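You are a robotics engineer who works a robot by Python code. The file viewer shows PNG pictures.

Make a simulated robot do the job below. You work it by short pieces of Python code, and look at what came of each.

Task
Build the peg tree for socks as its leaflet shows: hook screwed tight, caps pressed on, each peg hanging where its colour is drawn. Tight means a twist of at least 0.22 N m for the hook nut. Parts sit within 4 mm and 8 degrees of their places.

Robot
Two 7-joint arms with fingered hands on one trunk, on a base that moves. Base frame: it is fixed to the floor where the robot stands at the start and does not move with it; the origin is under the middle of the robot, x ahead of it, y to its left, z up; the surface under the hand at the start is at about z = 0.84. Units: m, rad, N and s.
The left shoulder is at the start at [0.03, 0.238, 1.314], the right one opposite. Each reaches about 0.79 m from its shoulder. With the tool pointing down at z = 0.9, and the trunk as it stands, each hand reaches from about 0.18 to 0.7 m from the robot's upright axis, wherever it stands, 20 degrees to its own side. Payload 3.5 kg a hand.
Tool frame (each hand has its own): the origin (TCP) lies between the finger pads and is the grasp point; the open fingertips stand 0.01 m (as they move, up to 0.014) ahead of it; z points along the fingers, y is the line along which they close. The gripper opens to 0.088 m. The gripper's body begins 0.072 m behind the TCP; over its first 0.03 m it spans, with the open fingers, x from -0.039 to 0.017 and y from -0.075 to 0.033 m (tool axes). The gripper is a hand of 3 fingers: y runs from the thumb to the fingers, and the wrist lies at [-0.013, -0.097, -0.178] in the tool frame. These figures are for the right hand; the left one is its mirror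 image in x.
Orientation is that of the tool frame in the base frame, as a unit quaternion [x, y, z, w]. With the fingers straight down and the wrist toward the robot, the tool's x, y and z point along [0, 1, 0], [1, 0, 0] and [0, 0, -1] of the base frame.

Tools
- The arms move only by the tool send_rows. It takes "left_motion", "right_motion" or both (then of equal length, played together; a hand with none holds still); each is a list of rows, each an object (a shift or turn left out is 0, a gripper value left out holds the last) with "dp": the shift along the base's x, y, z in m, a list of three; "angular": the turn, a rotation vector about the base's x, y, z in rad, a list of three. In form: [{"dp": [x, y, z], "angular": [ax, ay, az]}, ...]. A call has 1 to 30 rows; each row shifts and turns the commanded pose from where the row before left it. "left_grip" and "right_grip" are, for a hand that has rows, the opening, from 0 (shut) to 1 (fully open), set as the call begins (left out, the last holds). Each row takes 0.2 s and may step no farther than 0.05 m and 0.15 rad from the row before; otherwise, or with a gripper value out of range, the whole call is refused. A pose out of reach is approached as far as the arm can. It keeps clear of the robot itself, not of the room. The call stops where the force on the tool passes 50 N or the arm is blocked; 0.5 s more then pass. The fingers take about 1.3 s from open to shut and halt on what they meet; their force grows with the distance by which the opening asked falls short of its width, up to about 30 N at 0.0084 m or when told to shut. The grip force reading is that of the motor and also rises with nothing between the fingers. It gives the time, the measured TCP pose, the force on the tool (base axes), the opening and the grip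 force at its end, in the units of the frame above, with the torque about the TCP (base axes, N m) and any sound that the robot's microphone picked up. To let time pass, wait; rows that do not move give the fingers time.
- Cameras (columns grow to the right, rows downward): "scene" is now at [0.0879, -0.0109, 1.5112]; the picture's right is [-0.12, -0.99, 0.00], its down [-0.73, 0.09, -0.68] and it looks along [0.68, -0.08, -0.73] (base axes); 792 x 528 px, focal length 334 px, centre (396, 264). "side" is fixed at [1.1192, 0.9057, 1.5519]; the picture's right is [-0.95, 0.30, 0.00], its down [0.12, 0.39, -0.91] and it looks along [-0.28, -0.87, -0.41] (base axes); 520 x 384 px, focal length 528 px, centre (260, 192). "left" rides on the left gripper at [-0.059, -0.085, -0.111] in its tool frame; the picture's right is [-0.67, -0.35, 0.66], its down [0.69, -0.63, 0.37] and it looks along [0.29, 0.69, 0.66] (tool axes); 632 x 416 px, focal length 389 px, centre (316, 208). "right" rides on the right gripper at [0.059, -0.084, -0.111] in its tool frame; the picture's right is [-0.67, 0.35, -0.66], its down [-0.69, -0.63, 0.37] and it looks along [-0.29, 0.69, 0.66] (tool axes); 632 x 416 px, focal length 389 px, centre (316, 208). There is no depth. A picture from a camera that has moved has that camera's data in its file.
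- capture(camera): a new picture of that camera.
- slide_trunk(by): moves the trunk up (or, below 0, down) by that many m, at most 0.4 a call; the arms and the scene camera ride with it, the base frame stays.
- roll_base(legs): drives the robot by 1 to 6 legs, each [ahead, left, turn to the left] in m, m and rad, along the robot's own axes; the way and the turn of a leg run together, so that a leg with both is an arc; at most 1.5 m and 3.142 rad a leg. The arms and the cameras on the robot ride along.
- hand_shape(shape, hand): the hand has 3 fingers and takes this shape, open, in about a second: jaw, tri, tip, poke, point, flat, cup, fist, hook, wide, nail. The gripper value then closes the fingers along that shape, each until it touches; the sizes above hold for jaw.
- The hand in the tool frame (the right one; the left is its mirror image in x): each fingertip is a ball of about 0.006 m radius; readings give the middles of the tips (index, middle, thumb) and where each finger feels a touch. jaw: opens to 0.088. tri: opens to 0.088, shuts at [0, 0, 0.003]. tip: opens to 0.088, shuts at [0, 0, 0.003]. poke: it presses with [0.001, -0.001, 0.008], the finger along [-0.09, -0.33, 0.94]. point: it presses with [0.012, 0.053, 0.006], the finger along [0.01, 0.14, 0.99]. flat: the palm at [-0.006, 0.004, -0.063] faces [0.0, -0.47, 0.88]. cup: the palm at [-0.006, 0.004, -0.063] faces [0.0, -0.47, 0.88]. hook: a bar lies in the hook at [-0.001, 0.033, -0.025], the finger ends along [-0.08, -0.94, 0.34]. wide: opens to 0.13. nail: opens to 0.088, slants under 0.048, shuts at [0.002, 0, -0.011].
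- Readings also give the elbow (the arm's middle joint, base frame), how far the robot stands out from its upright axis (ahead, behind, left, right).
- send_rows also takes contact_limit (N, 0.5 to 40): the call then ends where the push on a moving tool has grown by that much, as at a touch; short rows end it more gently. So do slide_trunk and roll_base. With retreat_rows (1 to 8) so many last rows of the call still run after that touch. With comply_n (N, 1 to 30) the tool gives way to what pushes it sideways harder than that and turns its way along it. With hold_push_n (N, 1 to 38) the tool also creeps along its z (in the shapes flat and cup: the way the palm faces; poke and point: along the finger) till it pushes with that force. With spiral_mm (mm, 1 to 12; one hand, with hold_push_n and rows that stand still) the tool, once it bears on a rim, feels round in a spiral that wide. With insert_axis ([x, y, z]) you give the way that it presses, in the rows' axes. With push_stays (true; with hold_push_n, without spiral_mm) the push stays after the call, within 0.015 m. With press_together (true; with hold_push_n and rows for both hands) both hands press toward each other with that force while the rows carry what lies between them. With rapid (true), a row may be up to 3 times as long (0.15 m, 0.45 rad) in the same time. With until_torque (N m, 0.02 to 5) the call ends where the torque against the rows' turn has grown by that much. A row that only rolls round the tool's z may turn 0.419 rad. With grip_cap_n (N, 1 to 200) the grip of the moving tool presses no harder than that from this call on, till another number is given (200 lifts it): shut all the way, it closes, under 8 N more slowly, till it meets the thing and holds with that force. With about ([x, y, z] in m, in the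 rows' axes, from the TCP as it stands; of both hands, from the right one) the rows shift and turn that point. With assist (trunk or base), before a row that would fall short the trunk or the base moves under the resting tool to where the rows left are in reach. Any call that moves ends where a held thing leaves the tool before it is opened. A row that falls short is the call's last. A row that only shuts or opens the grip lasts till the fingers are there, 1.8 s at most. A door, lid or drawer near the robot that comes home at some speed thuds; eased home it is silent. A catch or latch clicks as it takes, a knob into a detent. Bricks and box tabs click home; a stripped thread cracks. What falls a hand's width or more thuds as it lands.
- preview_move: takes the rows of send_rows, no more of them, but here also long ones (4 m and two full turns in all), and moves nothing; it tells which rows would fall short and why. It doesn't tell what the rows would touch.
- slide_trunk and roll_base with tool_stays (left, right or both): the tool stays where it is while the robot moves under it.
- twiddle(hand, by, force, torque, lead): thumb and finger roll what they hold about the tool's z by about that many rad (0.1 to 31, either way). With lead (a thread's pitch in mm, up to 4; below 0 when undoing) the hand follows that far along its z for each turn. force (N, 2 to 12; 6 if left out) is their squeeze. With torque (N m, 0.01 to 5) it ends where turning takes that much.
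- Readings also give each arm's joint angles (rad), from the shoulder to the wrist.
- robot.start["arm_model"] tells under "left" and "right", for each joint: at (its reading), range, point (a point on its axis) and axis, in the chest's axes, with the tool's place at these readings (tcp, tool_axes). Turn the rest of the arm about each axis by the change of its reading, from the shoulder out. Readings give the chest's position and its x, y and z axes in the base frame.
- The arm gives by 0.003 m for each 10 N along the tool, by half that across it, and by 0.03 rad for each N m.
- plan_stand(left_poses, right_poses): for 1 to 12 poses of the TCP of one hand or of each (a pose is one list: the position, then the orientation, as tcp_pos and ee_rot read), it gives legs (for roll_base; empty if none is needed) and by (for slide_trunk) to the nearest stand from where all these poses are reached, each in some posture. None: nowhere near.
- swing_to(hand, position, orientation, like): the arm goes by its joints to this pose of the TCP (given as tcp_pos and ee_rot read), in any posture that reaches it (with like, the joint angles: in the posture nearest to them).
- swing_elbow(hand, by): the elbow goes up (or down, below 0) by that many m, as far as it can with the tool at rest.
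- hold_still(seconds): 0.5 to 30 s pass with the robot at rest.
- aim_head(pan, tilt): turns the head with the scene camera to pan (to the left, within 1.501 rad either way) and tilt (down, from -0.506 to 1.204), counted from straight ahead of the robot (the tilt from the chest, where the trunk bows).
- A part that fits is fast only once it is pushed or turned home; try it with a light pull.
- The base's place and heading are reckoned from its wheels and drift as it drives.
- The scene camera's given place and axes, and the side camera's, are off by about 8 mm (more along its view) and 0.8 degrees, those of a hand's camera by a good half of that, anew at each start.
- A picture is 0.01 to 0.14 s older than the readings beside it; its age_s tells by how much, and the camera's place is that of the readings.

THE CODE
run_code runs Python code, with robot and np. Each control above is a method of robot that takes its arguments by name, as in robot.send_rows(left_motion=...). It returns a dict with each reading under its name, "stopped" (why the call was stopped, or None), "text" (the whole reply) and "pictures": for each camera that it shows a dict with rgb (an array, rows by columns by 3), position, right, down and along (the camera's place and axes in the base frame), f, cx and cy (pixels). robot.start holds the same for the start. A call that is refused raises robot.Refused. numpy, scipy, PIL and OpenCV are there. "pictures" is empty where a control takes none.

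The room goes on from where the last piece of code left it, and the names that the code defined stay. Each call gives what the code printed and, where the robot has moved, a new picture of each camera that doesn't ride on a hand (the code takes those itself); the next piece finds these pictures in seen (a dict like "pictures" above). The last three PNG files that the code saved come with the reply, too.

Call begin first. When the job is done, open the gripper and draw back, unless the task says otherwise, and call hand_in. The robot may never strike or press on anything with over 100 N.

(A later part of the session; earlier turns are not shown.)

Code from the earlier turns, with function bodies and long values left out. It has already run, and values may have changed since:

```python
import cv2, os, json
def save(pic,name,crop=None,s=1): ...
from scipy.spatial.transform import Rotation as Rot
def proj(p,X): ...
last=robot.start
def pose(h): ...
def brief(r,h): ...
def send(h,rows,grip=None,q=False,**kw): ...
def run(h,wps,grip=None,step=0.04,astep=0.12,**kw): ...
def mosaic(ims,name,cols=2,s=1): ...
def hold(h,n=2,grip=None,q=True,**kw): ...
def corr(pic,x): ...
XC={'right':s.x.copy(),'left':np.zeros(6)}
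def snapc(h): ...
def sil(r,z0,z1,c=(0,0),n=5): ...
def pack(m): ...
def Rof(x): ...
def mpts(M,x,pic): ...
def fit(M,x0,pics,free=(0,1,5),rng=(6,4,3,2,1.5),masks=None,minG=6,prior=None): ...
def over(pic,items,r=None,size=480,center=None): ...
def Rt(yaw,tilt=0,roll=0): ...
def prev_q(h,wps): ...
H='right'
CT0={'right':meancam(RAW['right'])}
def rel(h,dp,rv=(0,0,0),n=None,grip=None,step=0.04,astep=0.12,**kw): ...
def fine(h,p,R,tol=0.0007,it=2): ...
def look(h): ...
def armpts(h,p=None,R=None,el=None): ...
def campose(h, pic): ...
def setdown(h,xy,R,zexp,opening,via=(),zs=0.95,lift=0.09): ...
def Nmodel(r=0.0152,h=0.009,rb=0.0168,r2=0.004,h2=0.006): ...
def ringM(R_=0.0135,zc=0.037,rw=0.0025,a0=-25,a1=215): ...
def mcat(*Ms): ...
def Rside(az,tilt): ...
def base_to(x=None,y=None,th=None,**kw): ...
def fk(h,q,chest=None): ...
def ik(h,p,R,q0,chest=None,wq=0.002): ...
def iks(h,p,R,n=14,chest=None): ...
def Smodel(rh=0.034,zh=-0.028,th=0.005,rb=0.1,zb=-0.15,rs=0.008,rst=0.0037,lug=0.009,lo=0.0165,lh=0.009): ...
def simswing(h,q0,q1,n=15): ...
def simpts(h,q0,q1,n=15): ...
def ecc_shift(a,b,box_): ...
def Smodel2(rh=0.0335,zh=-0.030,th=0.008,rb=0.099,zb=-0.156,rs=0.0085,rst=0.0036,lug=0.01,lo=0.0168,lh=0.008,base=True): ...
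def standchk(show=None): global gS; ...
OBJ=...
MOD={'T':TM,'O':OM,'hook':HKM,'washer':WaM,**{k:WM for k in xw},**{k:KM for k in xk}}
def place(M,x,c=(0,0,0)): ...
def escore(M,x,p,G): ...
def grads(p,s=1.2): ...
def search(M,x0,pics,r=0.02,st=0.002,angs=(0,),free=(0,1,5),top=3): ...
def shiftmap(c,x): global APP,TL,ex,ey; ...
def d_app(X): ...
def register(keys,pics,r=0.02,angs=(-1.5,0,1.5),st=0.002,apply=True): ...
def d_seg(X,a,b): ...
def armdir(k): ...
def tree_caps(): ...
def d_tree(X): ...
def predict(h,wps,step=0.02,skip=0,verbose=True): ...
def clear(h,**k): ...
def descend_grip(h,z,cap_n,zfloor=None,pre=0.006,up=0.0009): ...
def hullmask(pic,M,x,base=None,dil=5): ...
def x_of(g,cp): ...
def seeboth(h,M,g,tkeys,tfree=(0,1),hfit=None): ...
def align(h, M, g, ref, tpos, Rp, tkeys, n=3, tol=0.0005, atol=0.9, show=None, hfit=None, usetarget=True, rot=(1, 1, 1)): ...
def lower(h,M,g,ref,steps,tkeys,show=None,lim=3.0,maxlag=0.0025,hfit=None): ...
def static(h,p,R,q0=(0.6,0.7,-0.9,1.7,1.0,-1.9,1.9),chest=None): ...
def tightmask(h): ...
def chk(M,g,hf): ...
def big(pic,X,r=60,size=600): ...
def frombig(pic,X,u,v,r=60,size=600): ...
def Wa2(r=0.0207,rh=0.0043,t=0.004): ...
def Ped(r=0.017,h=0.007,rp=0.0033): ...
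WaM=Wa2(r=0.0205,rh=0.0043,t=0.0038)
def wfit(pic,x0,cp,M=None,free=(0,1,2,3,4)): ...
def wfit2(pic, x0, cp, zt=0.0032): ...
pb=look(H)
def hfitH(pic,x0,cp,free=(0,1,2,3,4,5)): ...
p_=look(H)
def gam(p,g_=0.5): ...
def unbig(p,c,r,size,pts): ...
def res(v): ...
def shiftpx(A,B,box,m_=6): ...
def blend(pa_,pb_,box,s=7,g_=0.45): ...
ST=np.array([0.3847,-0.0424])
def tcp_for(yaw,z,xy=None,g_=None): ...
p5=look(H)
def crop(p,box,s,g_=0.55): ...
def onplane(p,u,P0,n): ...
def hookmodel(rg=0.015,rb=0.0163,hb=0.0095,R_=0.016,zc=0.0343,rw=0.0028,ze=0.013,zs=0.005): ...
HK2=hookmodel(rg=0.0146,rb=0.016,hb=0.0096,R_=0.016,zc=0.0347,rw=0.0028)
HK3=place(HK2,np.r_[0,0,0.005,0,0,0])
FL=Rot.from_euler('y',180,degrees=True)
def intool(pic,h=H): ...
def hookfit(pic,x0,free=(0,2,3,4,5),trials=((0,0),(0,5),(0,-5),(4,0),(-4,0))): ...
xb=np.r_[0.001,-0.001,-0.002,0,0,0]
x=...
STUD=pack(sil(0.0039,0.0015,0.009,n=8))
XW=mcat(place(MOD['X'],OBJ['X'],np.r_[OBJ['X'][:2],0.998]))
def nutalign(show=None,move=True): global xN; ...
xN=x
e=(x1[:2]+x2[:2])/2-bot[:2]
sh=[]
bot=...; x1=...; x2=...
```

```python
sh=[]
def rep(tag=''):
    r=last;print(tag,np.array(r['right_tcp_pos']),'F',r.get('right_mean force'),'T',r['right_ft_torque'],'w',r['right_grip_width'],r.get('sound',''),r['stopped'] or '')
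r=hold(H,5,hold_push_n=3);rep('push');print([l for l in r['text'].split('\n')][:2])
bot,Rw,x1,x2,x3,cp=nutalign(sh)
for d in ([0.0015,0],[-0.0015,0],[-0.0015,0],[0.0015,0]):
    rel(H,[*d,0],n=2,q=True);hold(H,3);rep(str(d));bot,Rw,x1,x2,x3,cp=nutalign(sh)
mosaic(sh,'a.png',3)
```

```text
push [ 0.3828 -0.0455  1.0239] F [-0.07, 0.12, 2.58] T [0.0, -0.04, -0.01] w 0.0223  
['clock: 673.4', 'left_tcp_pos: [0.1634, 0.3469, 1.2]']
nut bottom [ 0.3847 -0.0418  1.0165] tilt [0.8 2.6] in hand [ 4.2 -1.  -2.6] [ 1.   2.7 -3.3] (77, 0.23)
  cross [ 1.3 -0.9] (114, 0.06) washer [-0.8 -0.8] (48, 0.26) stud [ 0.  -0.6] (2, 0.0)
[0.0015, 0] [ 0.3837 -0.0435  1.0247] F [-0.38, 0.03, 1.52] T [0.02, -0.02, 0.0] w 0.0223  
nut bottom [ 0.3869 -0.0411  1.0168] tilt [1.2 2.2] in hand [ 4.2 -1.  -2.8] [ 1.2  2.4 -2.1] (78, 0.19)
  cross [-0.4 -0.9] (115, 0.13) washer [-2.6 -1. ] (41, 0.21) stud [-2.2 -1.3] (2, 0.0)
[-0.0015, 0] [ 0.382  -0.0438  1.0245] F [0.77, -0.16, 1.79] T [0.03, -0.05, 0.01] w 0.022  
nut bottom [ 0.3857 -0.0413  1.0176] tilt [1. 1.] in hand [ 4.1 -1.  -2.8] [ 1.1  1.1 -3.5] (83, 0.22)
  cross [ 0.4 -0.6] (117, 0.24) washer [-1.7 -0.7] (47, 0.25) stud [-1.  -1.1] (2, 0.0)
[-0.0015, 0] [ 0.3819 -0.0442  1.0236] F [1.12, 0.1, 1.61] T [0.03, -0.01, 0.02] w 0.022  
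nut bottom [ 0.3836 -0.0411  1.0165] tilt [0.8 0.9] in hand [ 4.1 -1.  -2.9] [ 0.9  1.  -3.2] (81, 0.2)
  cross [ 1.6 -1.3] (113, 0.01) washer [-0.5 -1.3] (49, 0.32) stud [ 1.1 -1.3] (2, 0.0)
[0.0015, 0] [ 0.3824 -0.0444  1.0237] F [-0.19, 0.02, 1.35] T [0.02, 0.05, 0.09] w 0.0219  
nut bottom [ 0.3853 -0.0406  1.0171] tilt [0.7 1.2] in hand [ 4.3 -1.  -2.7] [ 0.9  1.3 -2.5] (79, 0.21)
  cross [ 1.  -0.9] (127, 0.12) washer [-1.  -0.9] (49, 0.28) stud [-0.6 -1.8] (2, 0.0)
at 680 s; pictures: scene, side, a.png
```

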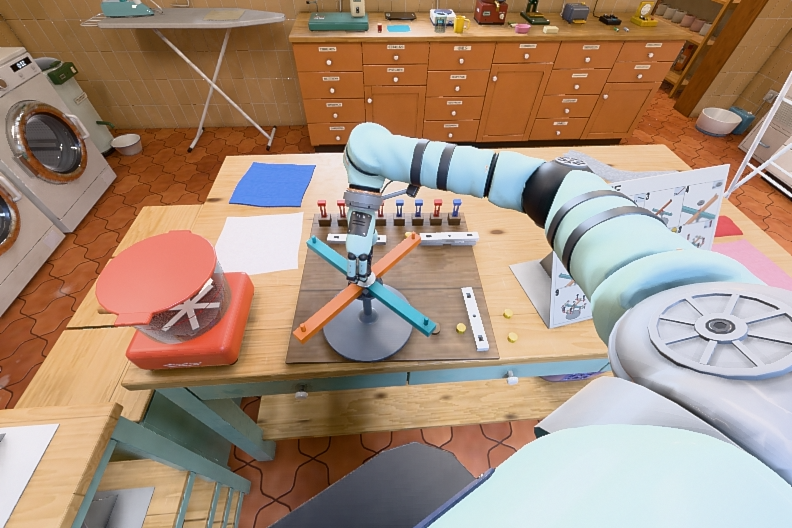

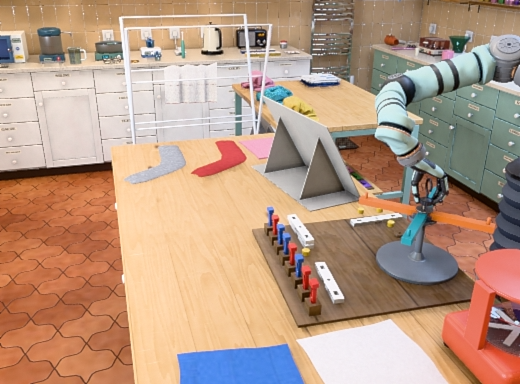

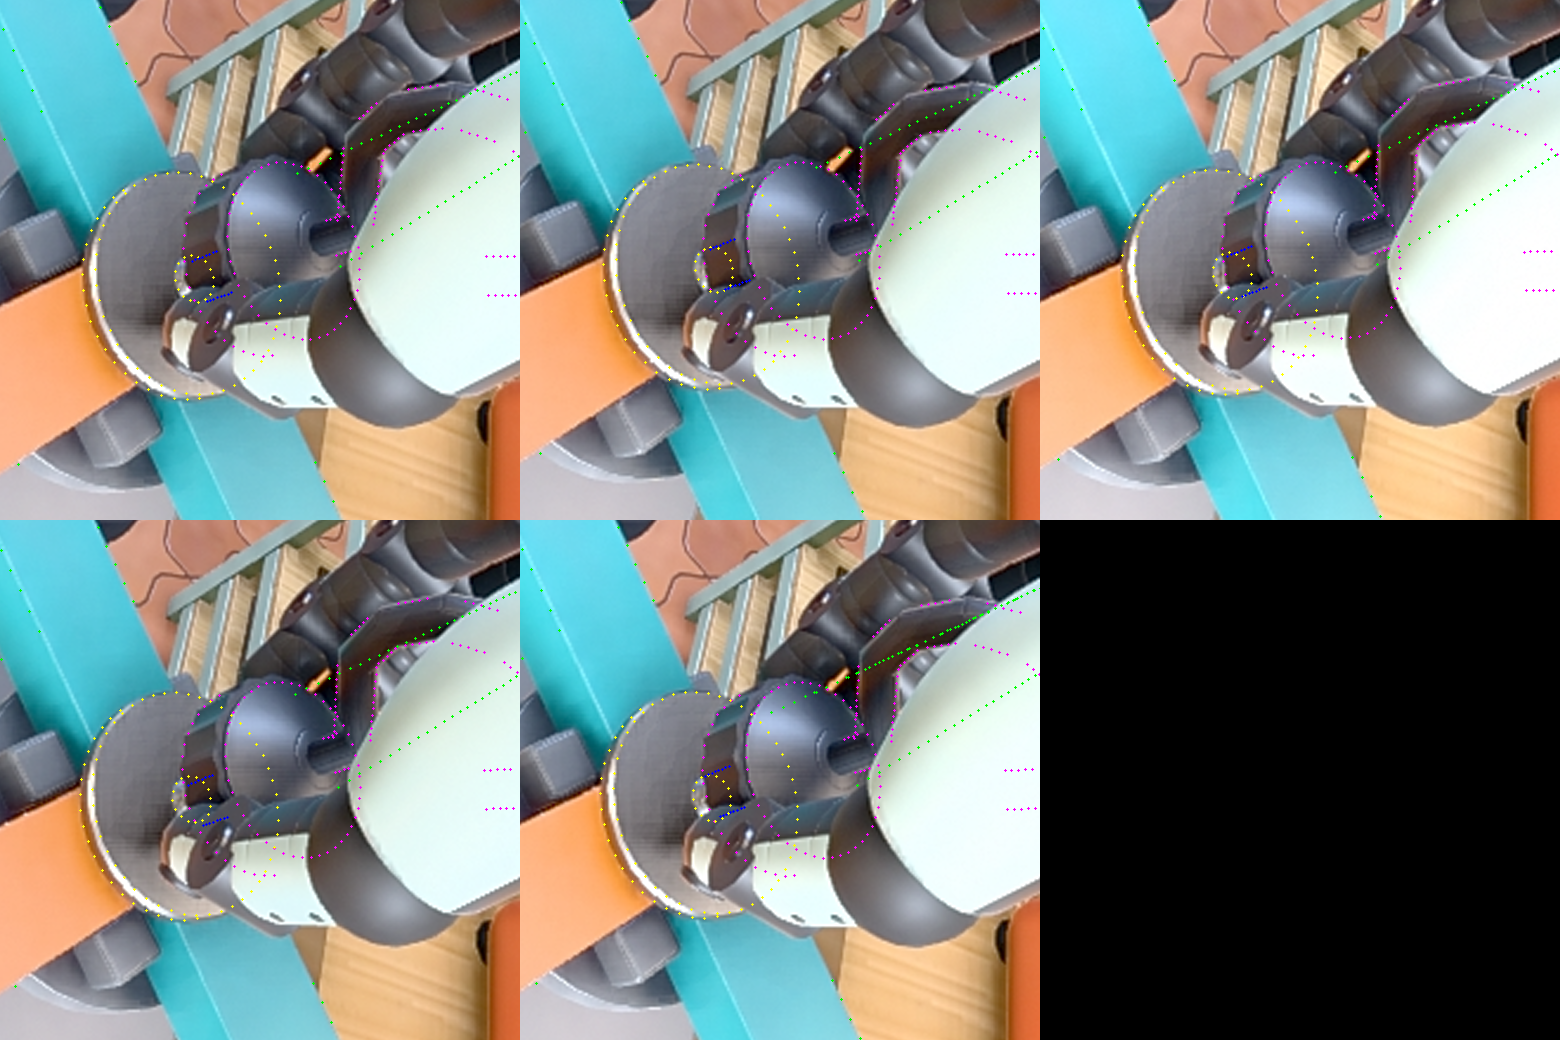

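```python
sh=[]
rel(H,[0.0003,-0.0009,0],n=2,q=True)
r=hold(H,5,hold_push_n=6,spiral_mm=3);print(r['text'][:200]);print([l for l in r['text'].split('\n') if not l.startswith('left_')][:40])
bot,Rw,x1,x2,x3,cp=nutalign(sh);rep()
mosaic(sh,'a.png',1)
```

```text
clock: 697.9
left_tcp_pos: [0.1636, 0.3467, 1.2002]
left_ee_rot: [0.536, 0.844, 0.0, 0.0]
left_force: [0.5, 0.2, -0.3]
left_mean force: [0.05, -0.01, -0.04]
left_ft_torque: [0.03, 0.0, 0.03]
left_grip
['clock: 697.9', 'right_tcp_pos: [0.3818, -0.0492, 1.0214]', 'right_ee_rot: [-0.572, 0.82, 0.0, 0.001]', 'right_force: [0.3, 0.3, -0.6]', 'right_mean force: [-0.13, -0.05, 3.66]', 'right_ft_torque: [-0.01, -0.02, -0.02]', 'right_grip_width: 0.0221', 'right_gripper_force: 12.6', 'right_shape: jaw', 'right_fingertips: [[0.0044, 0.0139, 0.0028], [-0.009, 0.017, 0.0026], [-0.0007, -0.0187, 0.0011]]', 'right_touch: [[0.0041, 0.0114, 0.0032], [-0.0076, 0.013, 0.0024], [-0.0016, -0.0152, 0.0018]]', 'right_joint angles: [1.005, 0.878, -0.979, 1.414, 2.566, -1.951, -1.052]', 'right_elbow: [0.3215, -0.3146, 1.2212]', "right joints allow a turn about the tool's z of: [3.142, -2.967]", 'the right tool went since the first touch: [-0.0007, -0.0039, -0.0021]', 'trunk travel left (down, up): [-0.373, 0.082]', 'robot x, y, heading: [-0.0931, -0.0498, 0.437]', 'stands out: [0.565, 0.262, 0.576, 0.486]', 'chest position: [-0.1108, -0.0606, 1.2984]', 'chest axes: [[0.9051, 0.4248, -0.0215], [-0.4249, 0.9053, -0.0002], [0.0194, 0.0093, 0.9998]]', 'head pan, tilt: [-0.55, 0.85]']
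nut bottom [ 0.3839 -0.0448  1.0161] tilt [0.5 2.8] in hand [ 5.2 -1.  -1.7] [ 0.6  2.8 -1.6] (63, 0.21)
  cross [0.9 2.6] (123, 0.22) washer [-1.1  2.7] (44, 0.27) stud [0.8 2.4] (2, 0.0)
 [ 0.3818 -0.049   1.0215] F [0.06, 0.06, -0.44] T [0.01, 0.03, 0.02] w 0.0221
at 698 s; pictures: scene, side, a.png
```

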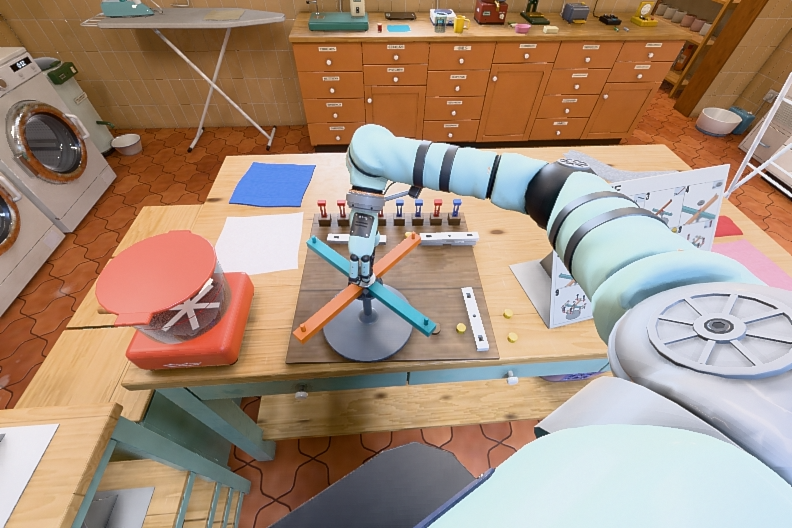

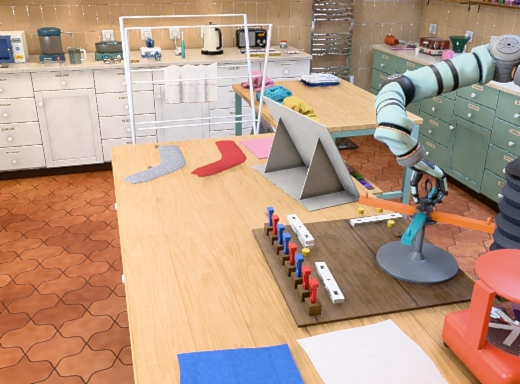

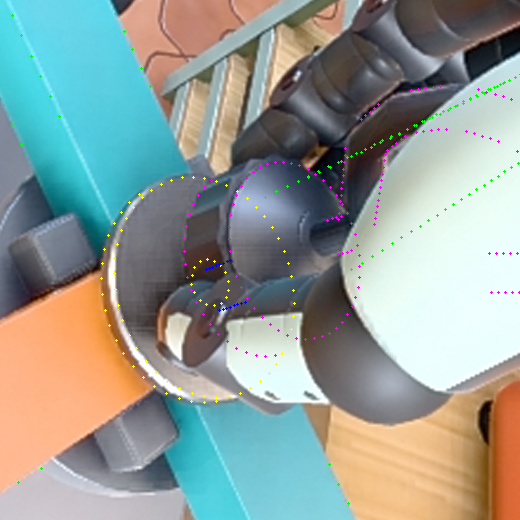

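```python
sh=[]
rel(H,[0,0,0.004],n=2,q=True)
for k in range(2):
    bot,Rw,x1,x2,x3,cp=nutalign()
    e=0.7*x1[:2]+0.3*x2[:2]-bot[:2]
    zz=Rw.apply([0,0,1]);rv=np.cross(zz,[0,0,1])*(0.7 if k==0 else 0)
    dp=np.r_[e,0]+(bot+Rot.from_rotvec(rv).apply(cp[0]-bot)-cp[0])
    if np.linalg.norm(dp)>0.0004: rel(H,dp,rv,q=True,n=2)
r=rel(H,[0,0,-0.008],step=0.001,q=True,contact_limit=1.5);rep('touch')
bot,Rw,x1,x2,x3,cp=nutalign(sh)
def turn(deg,n,push=3,**kw):
    ab=(pose(H)[1]*FL).apply(xN[:3])
    return send(H,[{'dp':[0,0,0],'angular':[0,0,-np.radians(deg)/n]}]*n,q=True,about=ab.tolist(),**({'hold_push_n':push} if push else {}),**kw)
for k in range(3):
    r=turn(30,5);rep('turn');bot,Rw,x1,x2,x3,cp=nutalign(sh);rep()
mosaic(sh,'a.png',2)
```

```text
nut bottom [ 0.3837 -0.0447  1.0198] tilt [0.5 2.6] in hand [ 5.2 -1.  -1.7] [ 0.6  2.7 -1.4] (65, 0.23)
  cross [1.5 1.8] (125, 0.03) washer [-0.6  1.9] (47, 0.25) stud [1.  2.3] (2, 0.0)
nut bottom [ 0.3875 -0.0429  1.0197] tilt [0.1 0.7] in hand [ 5.  -1.  -1.8] [ 0.5  2.3 -3.1] (68, 0.2)
  cross [-0.9  0.7] (124, 0.22) washer [-2.9  0.7] (46, 0.25) stud [-2.8  0.5] (2, 0.0)
touch [ 0.3814 -0.045   1.024 ] F None T [0.0, 0.0, 0.0] w 0.0215  stopped in row 5 (right hand): the force on the tool changed by as much as was asked; the commanded pose now lies on the row's line, as far along as the tool got
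nut bottom [ 0.385  -0.0395  1.0193] tilt [ 5.6 -7.4] in hand [ 6.3 -1.  -0.9] [  5.8  -5.8 -15.4] (65, 0.21)
  cross [ 1.2 -1.6] (123, 0.23) washer [-0.8 -1.6] (49, 0.28) stud [-0.3 -2.9] (2, 0.0)
turn [ 0.3789 -0.0433  1.0232] F None T [-0.05, 0.01, -0.03] w 0.0215  
nut bottom [ 0.3845 -0.0395  1.0182] tilt [  1.9 -12.8] in hand [ 6.  -1.   0.1] [  2.2 -11.2  -2.2] (72, 0.24)
  cross [-2.9 -6.2] (156, 0.18) washer [-0.3 -2.1] (48, 0.21) stud [ 0.2 -2.9] (2, 0.0)
 [ 0.3789 -0.0434  1.0232] F [0.43, 0.64, 3.58] T [-0.02, -0.04, 0.0] w 0.0215  
turn [ 0.3789 -0.0391  1.0237] F None T [0.03, -0.01, 0.02] w 0.0215  
nut bottom [ 0.3867 -0.0409  1.0177] tilt [  0.4 -12.7] in hand [ 6.  -1.   0.4] [  1.  -11.1  -2.9] (76, 0.19)
  cross [-1.2 -2.2] (138, 0.23) washer [ 0.2 -2.1] (48, 0.24) stud [-2.  -1.5] (2, 0.0)
 [ 0.3791 -0.039   1.0236] F [0.62, -0.22, 3.26] T [0.02, 0.0, 0.0] w 0.022  
turn [ 0.379  -0.0376  1.0227] F None T [-0.01, 0.0, 0.01] w 0.022  
nut bottom [ 0.385  -0.0411  1.0182] tilt [ -2.  -17.5] in hand [ 6. -1.  1.] [ -1.3 -16.    8.2] (77, 0.21)
  cross [-1.2 -1.5] (117, 0.24) washer [ 0.4 -1.7] (48, 0.15) stud [-0.3 -1.3] (2, 0.0)
 [ 0.379  -0.0376  1.0227] F [1.21, -0.33, 1.68] T [0.0, 0.0, 0.01] w 0.022
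at 708 s; pictures: scene, side, a.png
```

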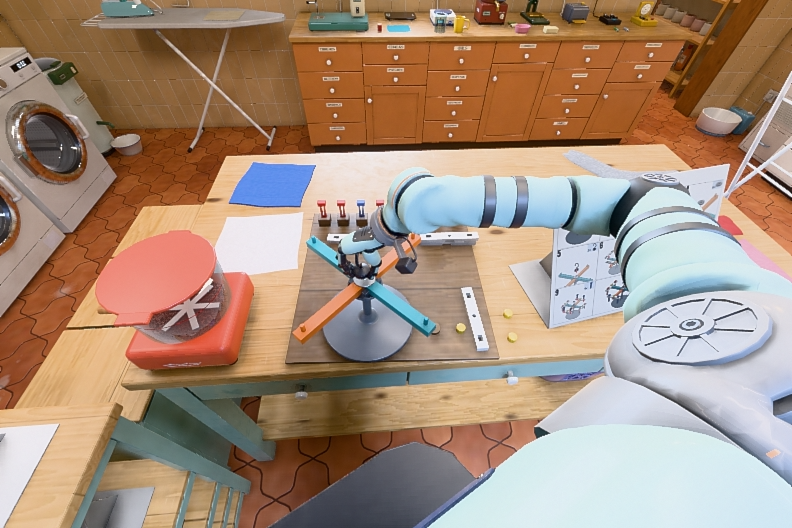

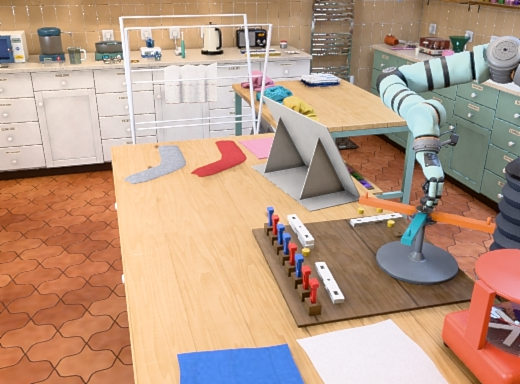

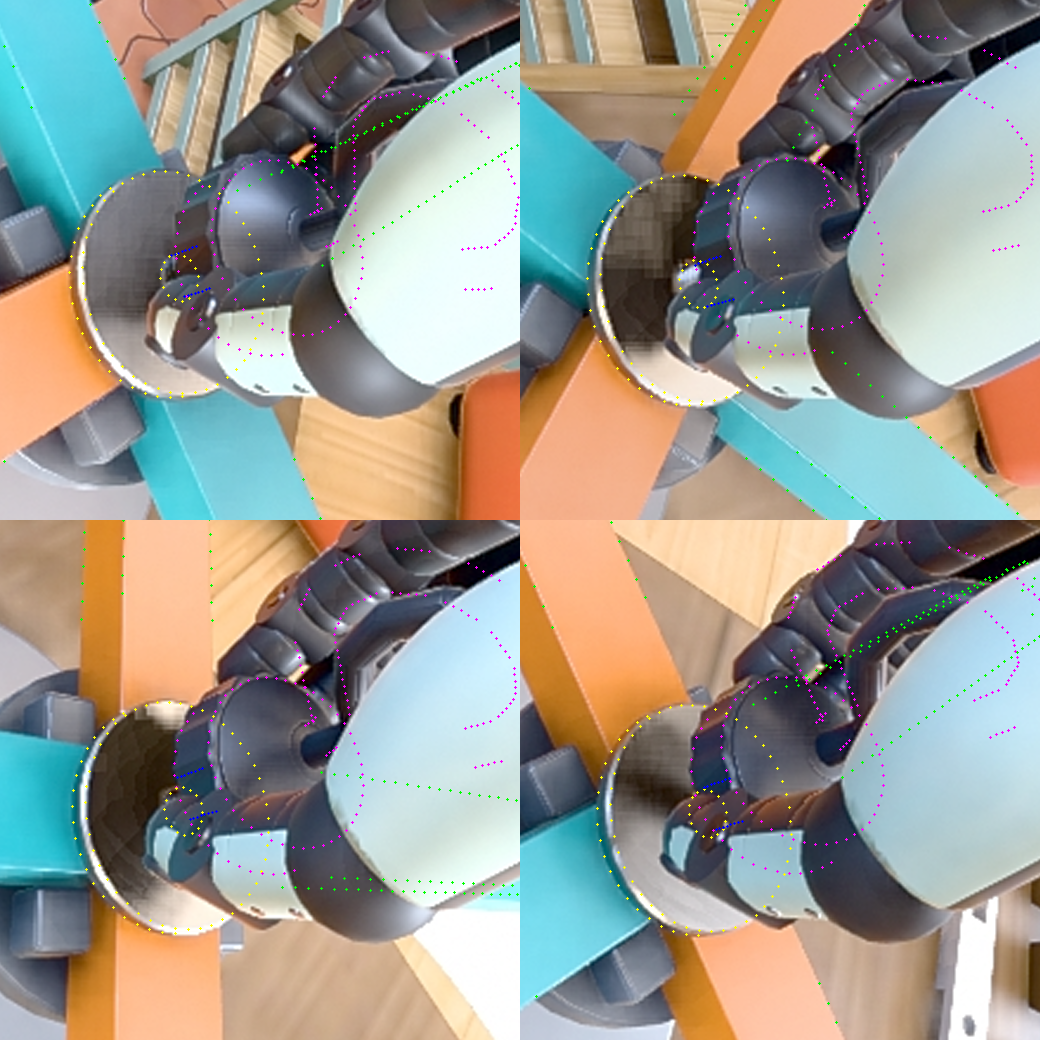

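```python
rel(H,[0,0,0.015],step=0.004,q=True)
p=look(H)
def hookfit(pic,x0,free=(0,2,3,4,5),trials=((0,0,0),(0,4,0),(0,-4,0),(3,0,0),(-3,0,0),(0,8,0),(0,0,10),(0,0,-10),(0,0,20),(0,0,-20))):
    q=intool(gam(pic,0.6));q['mask']=tightmask(H);best=None;G=grads(q,0.7)
    for a,b,c_ in trials:
        x=np.array(x0,float);x[3:]=np.radians([a,b,c_])
        x,s=fit(HK3,x,[q],free=free,rng=(5,3,2,1.5));sc=escore(HK3,x,q,G)*(1-0.01*np.degrees(np.hypot(x[3],x[4])))
        if best is None or sc>best[0]: best=(sc,x,s)
    return best[1],best[2],over(q,[(HK3,best[1])],size=600,r=80,center=[0,0,0.012])
xN,s,im=hookfit(p,np.r_[0.0055,-0.001,-0.001,0,0,0]);print(xN[:3],np.degrees(xN[3:]),s,last['right_touch'],last['right_fingertips'])
mosaic([im,crop(p,(230,165,410,325),3.75,0.6)],'a.png',2)
```

```text
[ 0.0054 -0.001  -0.0006] [-0.8147  2.3449 -0.9116] (63, 0.26) [[0.003, 0.012, 0.0025], [-0.0081, 0.0138, 0.0032], [-0.0014, -0.0141, 0.0021]] [[0.005, 0.0151, 0.0024], [-0.0091, 0.0168, 0.004], [-0.0004, -0.0182, 0.0024]]
at 709 s; pictures: scene, side, a.png
```

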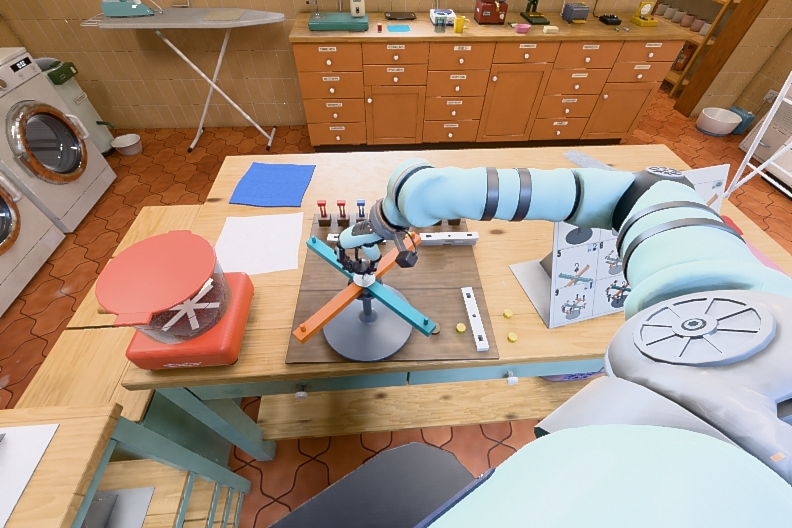

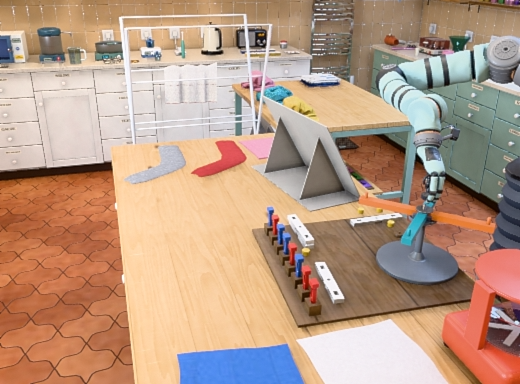

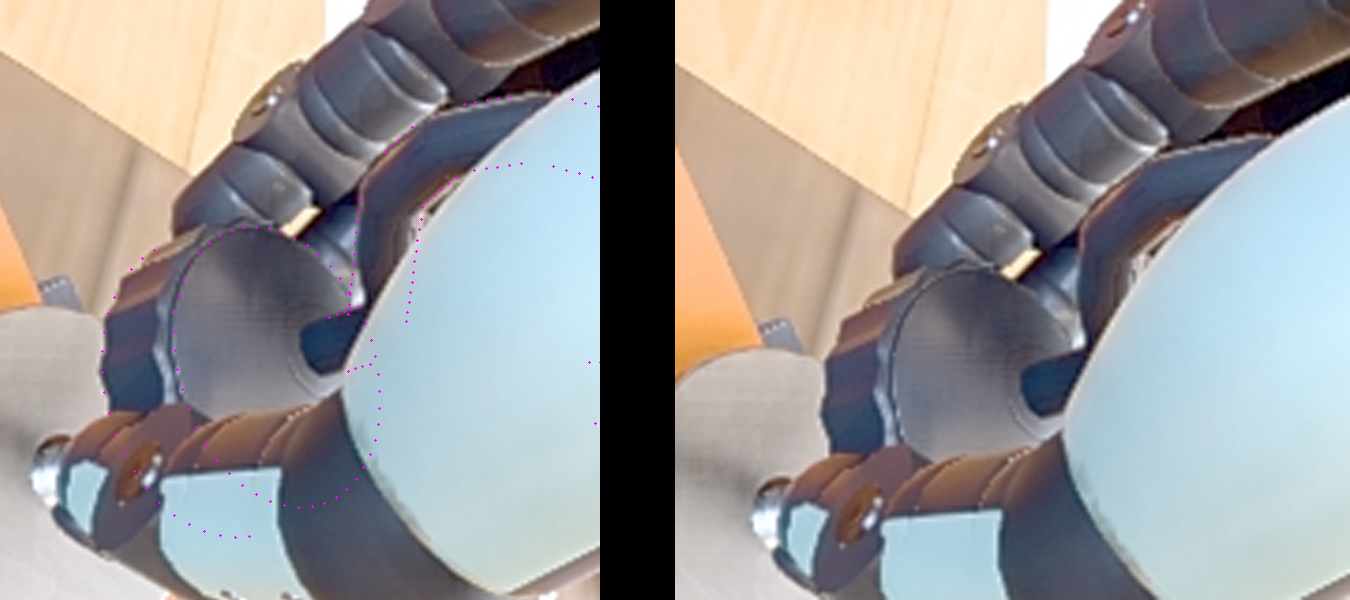

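```python
print(CT0,XC)
pl=snapc('left');save(pl,'a.png')
```

```text
{'right': (array([ 0.0586, -0.0843, -0.1113]), array([[-0.6698,  0.349 , -0.6554],
       [-0.6858, -0.6291,  0.3659],
       [-0.2846,  0.6946,  0.6607]])), 'left': (array([-0.0586, -0.0843, -0.1113]), array([[-0.6698, -0.349 ,  0.6554],
       [ 0.6858, -0.6291,  0.3659],
       [ 0.2846,  0.6946,  0.6607]]))} {'right': array([ 0.0013,  0.0057, -0.0034,  0.001 , -0.0011, -0.0071]), 'left': array([0., 0., 0., 0., 0., 0.])}
at 709 s; pictures: a.png
```

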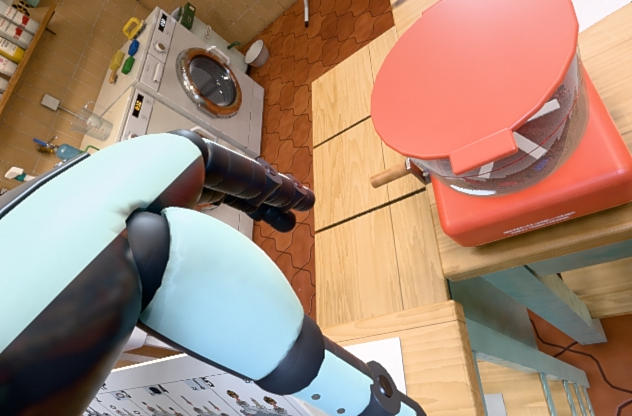

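```python
def camat(h,p,R):
    c,A=CT0[h];cam=corr(dict(position=c,right=A[0],down=A[1],along=A[2],f=389,cx=316,cy=208),XC[h])
    return dict(cam,position=p+R.apply(cam['position']),right=R.apply(cam['right']),down=R.apply(cam['down']),along=R.apply(cam['along']))
def d_trunk(X):
    bx,by,bt=last['robot x, y, heading'];v=Rot.from_euler('z',-bt).apply(X-[bx,by,0])
    return np.hypot(max(0,np.hypot(max(0,v[0]-0.03),v[1])-0.17),max(0,v[2]-1.40))
def freeL(u): return (30<u[0]<602 and 25<u[1]<390) and ((u[0]>400 and u[1]<300) or u[1]<100 or (u[0]>300 and u[1]<140))
def seekL(T,n=6000,zr=(-0.01,0.02),dr=(0.16,0.28),seed=0,avoid=None,top=8,azr=(60,200)):
    rs=np.random.RandomState(seed);out=[];q0=np.array(last['left_joint angles']);RA=avoid if avoid is not None else armpts('right')
    for k in range(n):
        a=np.radians(rs.uniform(*azr));d=rs.uniform(*dr);cam=T+[d*np.cos(a),d*np.sin(a),rs.uniform(*zr)]
        R=Rt(np.degrees(a)+180+rs.uniform(-70,70));R=Rot.from_rotvec(R.apply([rs.uniform(0.2,1.5),rs.uniform(-0.7,0.7),0])*np.array([1,1,1])*rs.choice([1,-1]))*R
        p=cam-R.apply(CT0['left'][0]);c_=camat('left',p,R)
        if (T-cam)@c_['along']<0.1 or not freeL(proj(c_,T)): continue
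        A=armpts('left',p,R,p+R.apply([0,-0.097,-0.178]))[:7]+[(p+R.apply([0,s_*0.02,0]),0.015) for s_ in(1,-1)]
        f=lambda A:min(min(d_tree(c)-r,d_app(c)-r,c[2]-0.85-r,min(np.linalg.norm(c-c2)-r-r2 for c2,r2 in RA)) for c,r in A)
        m=f(A);mt=min(d_trunk(c)-r for c,r in A)
        if m<0.035 or mt<0.02: continue
        q,e,mg,el=ik('left',p,R,q0)
        if e>0.002 or mg<0.15: continue
        m=f(armpts('left',p,R,el))
        if m>0.035: out.append((d-0.02*min(mg,0.5)+0.01*np.abs(q-q0).max(),p,R,q,el,m,mt,mg,d,np.degrees(a),proj(c_,T)))
    out.sort(key=lambda t:t[0])
    for o in out[:top]: print(o[1].round(3),'z',o[2].apply([0,0,1]).round(2),'clear %.3f trunk %.3f margin %.2f d %.2f az %.0f'%o[5:10],o[10].round(),o[3].round(2),o[4].round(2))
    return out
import time;t0=time.time()
RA=armpts('right')
cands=seekL(np.r_[ST,1.018],n=5000);print(len(cands),time.time()-t0,last['left_joint angles'])
```

```text
[0.36  0.099 0.988] z [ 0.46 -0.34 -0.82] clear 0.037 trunk 0.118 margin 0.89 d 0.24 az 135 [432.  37.] [ 0.83  0.59 -1.17  1.62  0.56 -0.23  0.58] [-0.01  0.37  1.13]
[0.363 0.099 1.066] z [ 0.86 -0.17 -0.48] clear 0.046 trunk 0.106 margin 0.60 d 0.23 az 138 [576.  78.] [ 1.32  0.63 -1.87  1.78 -0.76 -1.11  2.4 ] [0.05 0.38 1.25]
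[0.362 0.087 1.054] z [ 0.69 -0.68 -0.25] clear 0.039 trunk 0.123 margin 0.85 d 0.23 az 134 [596. 271.] [ 0.67  0.45 -1.07  1.37  0.34  0.73  0.26] [-0.03  0.34  1.09]
[0.352 0.115 0.975] z [ 0.48 -0.23 -0.85] clear 0.043 trunk 0.135 margin 0.92 d 0.27 az 130 [334.  29.] [ 1.05  0.67 -1.45  1.59  0.55 -0.07  0.44] [0.01 0.39 1.19]
[0.32  0.097 1.057] z [ 0.81 -0.26 -0.53] clear 0.049 trunk 0.095 margin 0.64 d 0.28 az 139 [475. 148.] [ 0.58  0.64 -0.97  1.88  0.17 -0.06  0.19] [-0.08  0.38  1.1 ]
[0.315 0.141 0.968] z [ 0.54 -0.48 -0.69] clear 0.045 trunk 0.086 margin 0.76 d 0.28 az 140 [587.  27.] [ 0.34  0.51 -0.78  1.75  0.39 -0.27  0.78] [-0.12  0.34  1.05]
6 5.87353253364563 [1.185, 1.543, -0.885, 2.358, 1.712, -1.59, 1.653]
at 709 s; pictures: none, as the robot has not moved
```

```python
LP0=pose('left')
_,pL,RL=cands[4][:3]
wps=[([0.26,0.2,1.17],RL),(pL+[0,0,0.03],RL),(pL,RL)]
print(prev_q('left',wps));res_=predict('left',wps)
if res_[:,0].min()>0.03 and res_[:,2].min()>0.03:
    r=run('left',wps,grip=0.1,q=True,step=0.035);brief(r,'left');print(clear('left'))
    hold('left',1);pl=snapc('left')
    mosaic([pl,big(gam(pl,0.7),np.r_[ST,1.025],r=55,size=660)],'a.png',2)
print(last['right_touch'],last['right_tcp_pos'])
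```

```text
every row is in reach
left fingertips at the last pose, as now bent (base frame): [[0.331, 0.062, 1.089], [0.34, 0.071, 1.095], [0.308, 0.13, 1.021]]
  to [0.26 0.2  1.17] tree 0.207 (0) leaf 0.642 app 0.137 margin 0.02 err 0.0004 elbow [-0.15  0.47  1.22]
  to [0.32  0.097 1.087] tree 0.069 (2) leaf 0.514 app 0.104 margin 0.33 err 0.0000 elbow [-0.08  0.39  1.1 ]
  to [0.32  0.097 1.057] tree 0.049 (2) leaf 0.512 app 0.100 margin 0.62 err 0.0000 elbow [-0.08  0.38  1.09]
left pos [0.3183 0.0996 1.0577] rpy [ 40.7 -45.4 -68.2] F [1.0, 1.4, -0.4] T [-0.01, -0.02, 0.02] w 0.0068 gf 0.1 stop None
tree 0.052 leaf 0.515 app 0.100 elbow [-0.0775, 0.3826, 1.0972]
[[0.0031, 0.0106, 0.0026], [-0.0093, 0.0143, 0.0033], [-0.0006, -0.0152, 0.0024]] [0.3789, -0.0371, 1.0359]
at 715 s; pictures: scene, side, a.png
```

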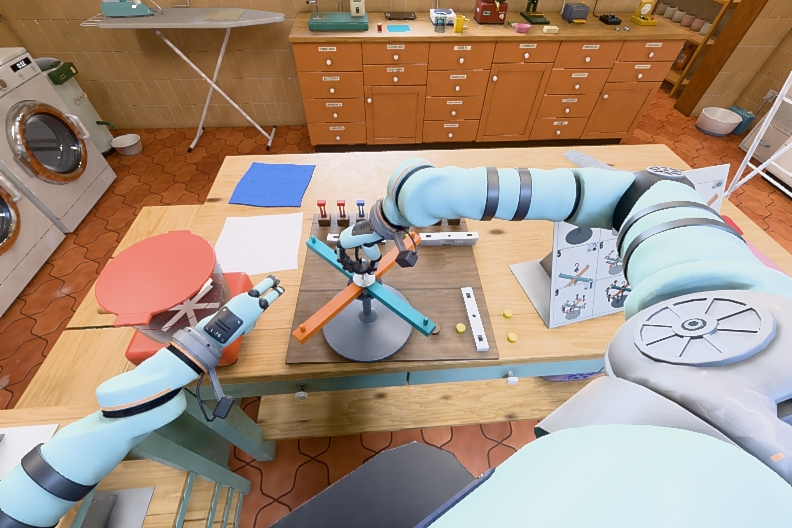

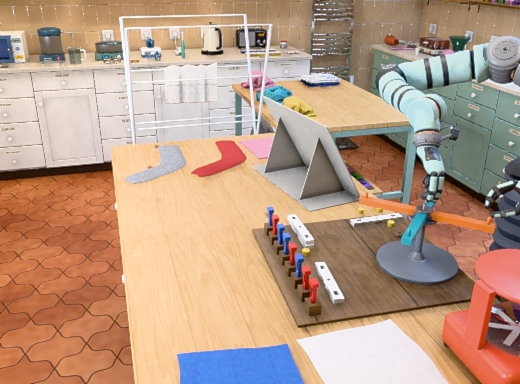

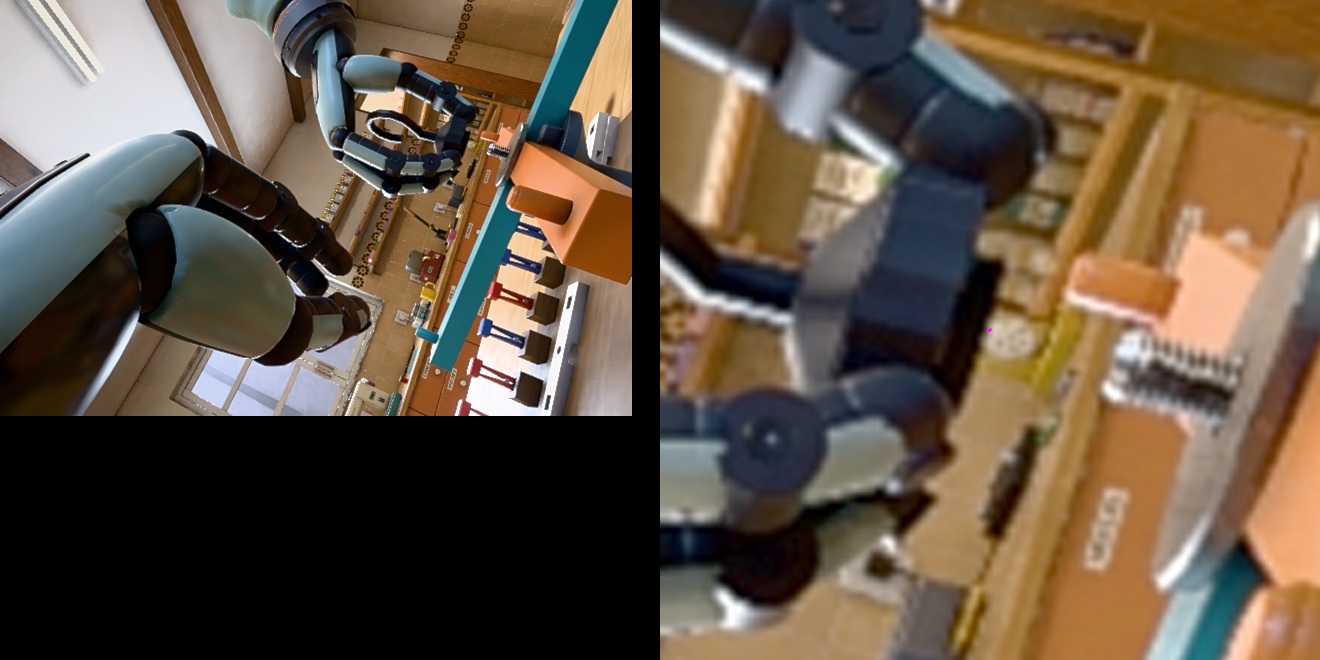

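```python
def upright(p,X,half=0.035,size=700,g_=0.6,items=(),grid=False):
    X=np.array(X,float);a=X-p['position'];D=np.linalg.norm(a);a/=D;rt=np.cross(a,[0,0,1]);rt/=np.linalg.norm(rt);dn=np.cross(a,rt)
    s=np.linspace(-half,half,size);P=X+s[None,:,None]*rt+s[:,None,None]*dn
    uv=proj(p,P.reshape(-1,3)).reshape(size,size,2)-0.5
    im=cv2.remap(gam(p,g_)['rgb'],uv[...,0].astype(np.float32),uv[...,1].astype(np.float32),cv2.INTER_CUBIC)
    for k,(M,x) in enumerate(items):
        Y,T,vis=mpts(M,np.array(x,float),p);v=Y[vis]-p['position'];v=v*(D/(v@a))[:,None]
        for q in (np.c_[v@rt,v@dn]+half)/(2*half)*size: cv2.circle(im,(int(q[0]),int(q[1])),1,[(255,0,255),(0,255,0),(255,255,0),(0,0,255)][k%4],-1)
    return im
ims=[upright(pl,np.r_[ST,1.022])]
rel(H,[0,0,0.09],step=0.015,q=True);hold(H,1)
pl2=snapc('left');ims.append(upright(pl2,np.r_[ST,1.12],g_=0.4))
mosaic(ims,'a.png',2);print(clear(H),last['right_touch'])
```

```text
tree 0.120 leaf 0.209 app 0.219 elbow [0.2969, -0.4134, 1.2854] [[0.0028, 0.0112, 0.0033], [-0.0089, 0.0135, 0.0032], [-0.0014, -0.0151, 0.0021]]
at 717 s; pictures: scene, side, a.png
```

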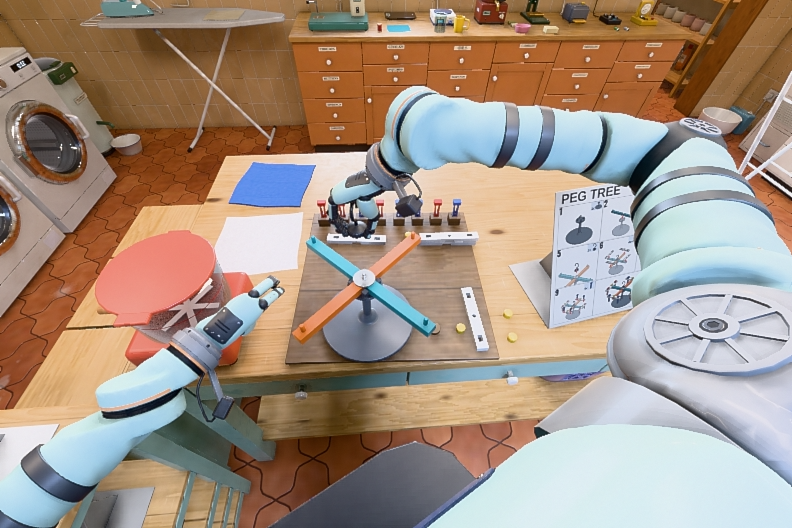

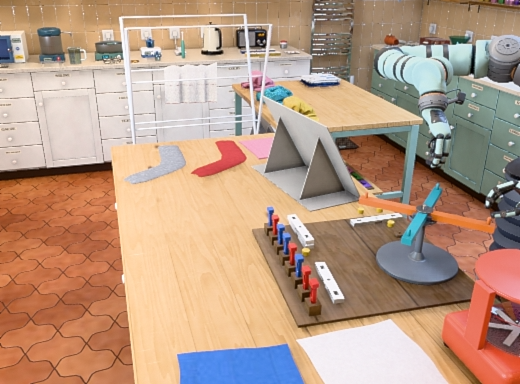

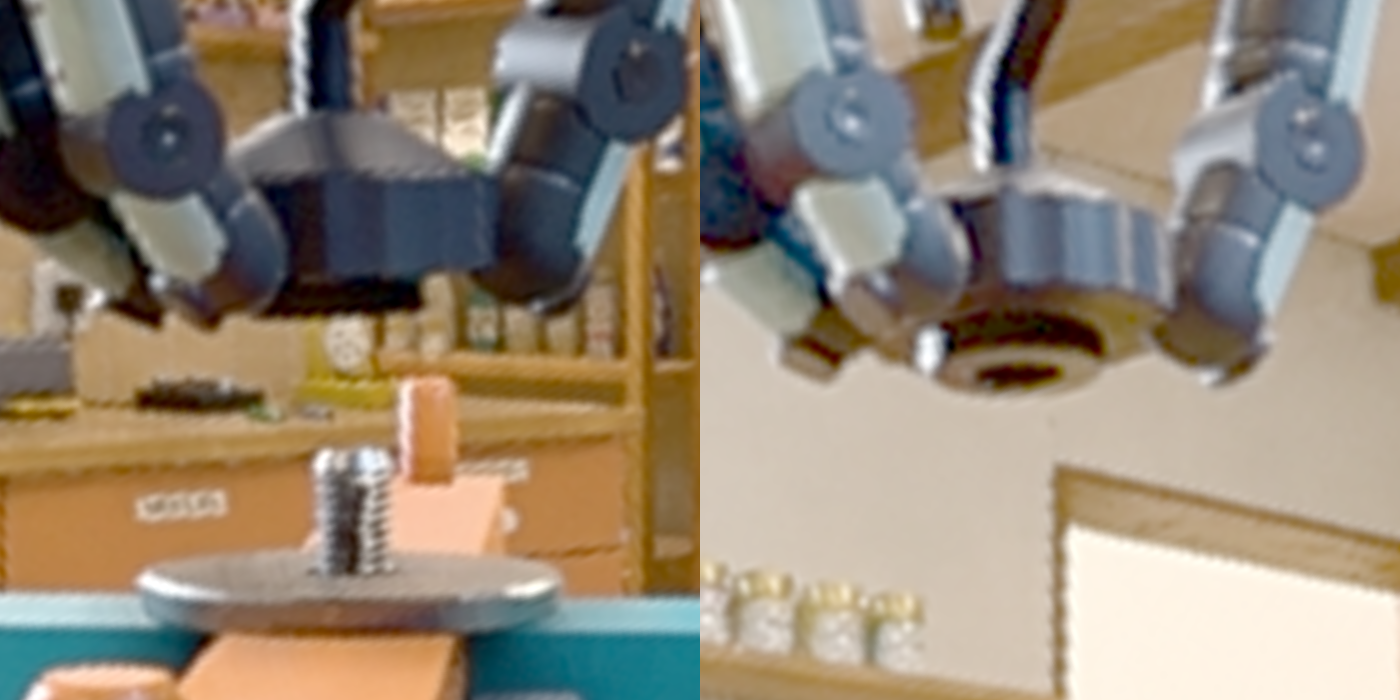

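```python
gN=FL.apply(xN[:3])*[1,1,0]
p_t,R_t=tcp_for(52,1.029,xy=np.array([0.3852,-0.0423]))
run(H,[(p_t+[0,0,0.03],R_t),(p_t,R_t)],q=True,step=0.015,astep=0.06);fine(H,p_t,R_t)
sh=[]
bot,Rw,x1,x2,x3,cp=nutalign(sh)
pl=snapc('left')
mosaic([upright(pl,np.r_[ST,1.018],half=0.028),sh[0]],'a.png',2)
```

```text
nut bottom [ 0.3849 -0.0414  1.0238] tilt [ 0.8 -0. ] in hand [ 6.1 -1.  -0.6] [0.9 0.  3.2] (60, 0.27)
  cross [-0.4  0. ] (126, 0.13) washer [-0.1 -0.6] (41, 0.2) stud [-0.5 -0.4] (5, 0.08)
at 720 s; pictures: scene, side, a.png
```

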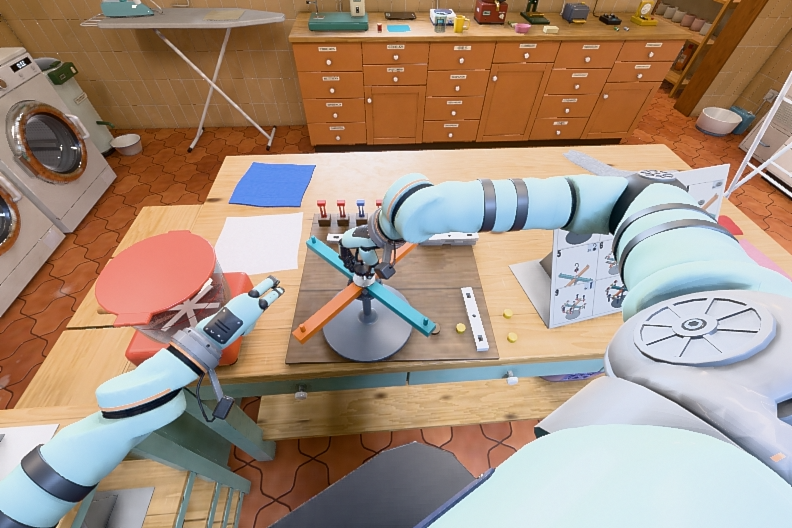

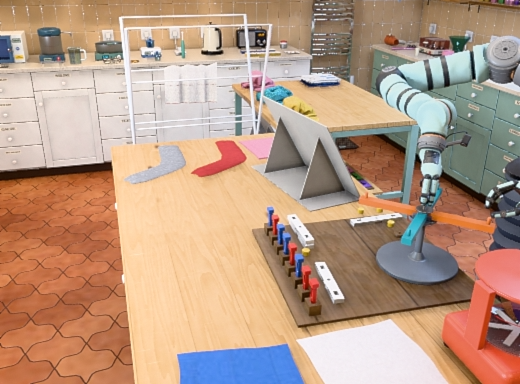

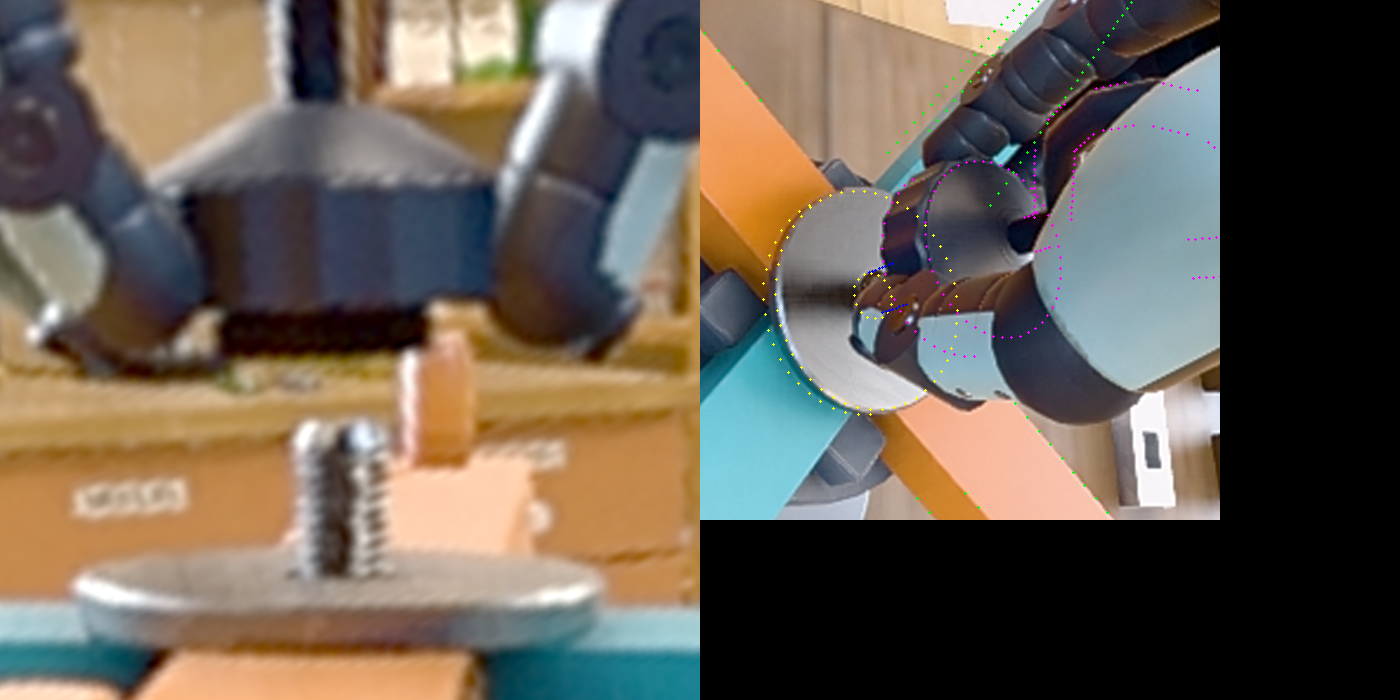

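```python
rel(H,[-0.0017,-0.0004,-0.003],n=3,q=True)
sh=[]
bot,Rw,x1,x2,x3,cp=nutalign(sh)
pl=snapc('left')
mosaic([upright(pl,np.r_[ST,1.018],half=0.028),sh[0]],'a.png',2)
```

```text
nut bottom [ 0.3843 -0.0432  1.0222] tilt [ 8.6 -4.9] in hand [ 5.7 -1.   0.8] [  8.6  -4.8 -18.5] (69, 0.26)
  cross [1.2 0.2] (127, 0.14) washer [ 1.6 -0.5] (40, 0.24) stud [0.4 0.8] (2, 0.0)
at 722 s; pictures: scene, side, a.png
```

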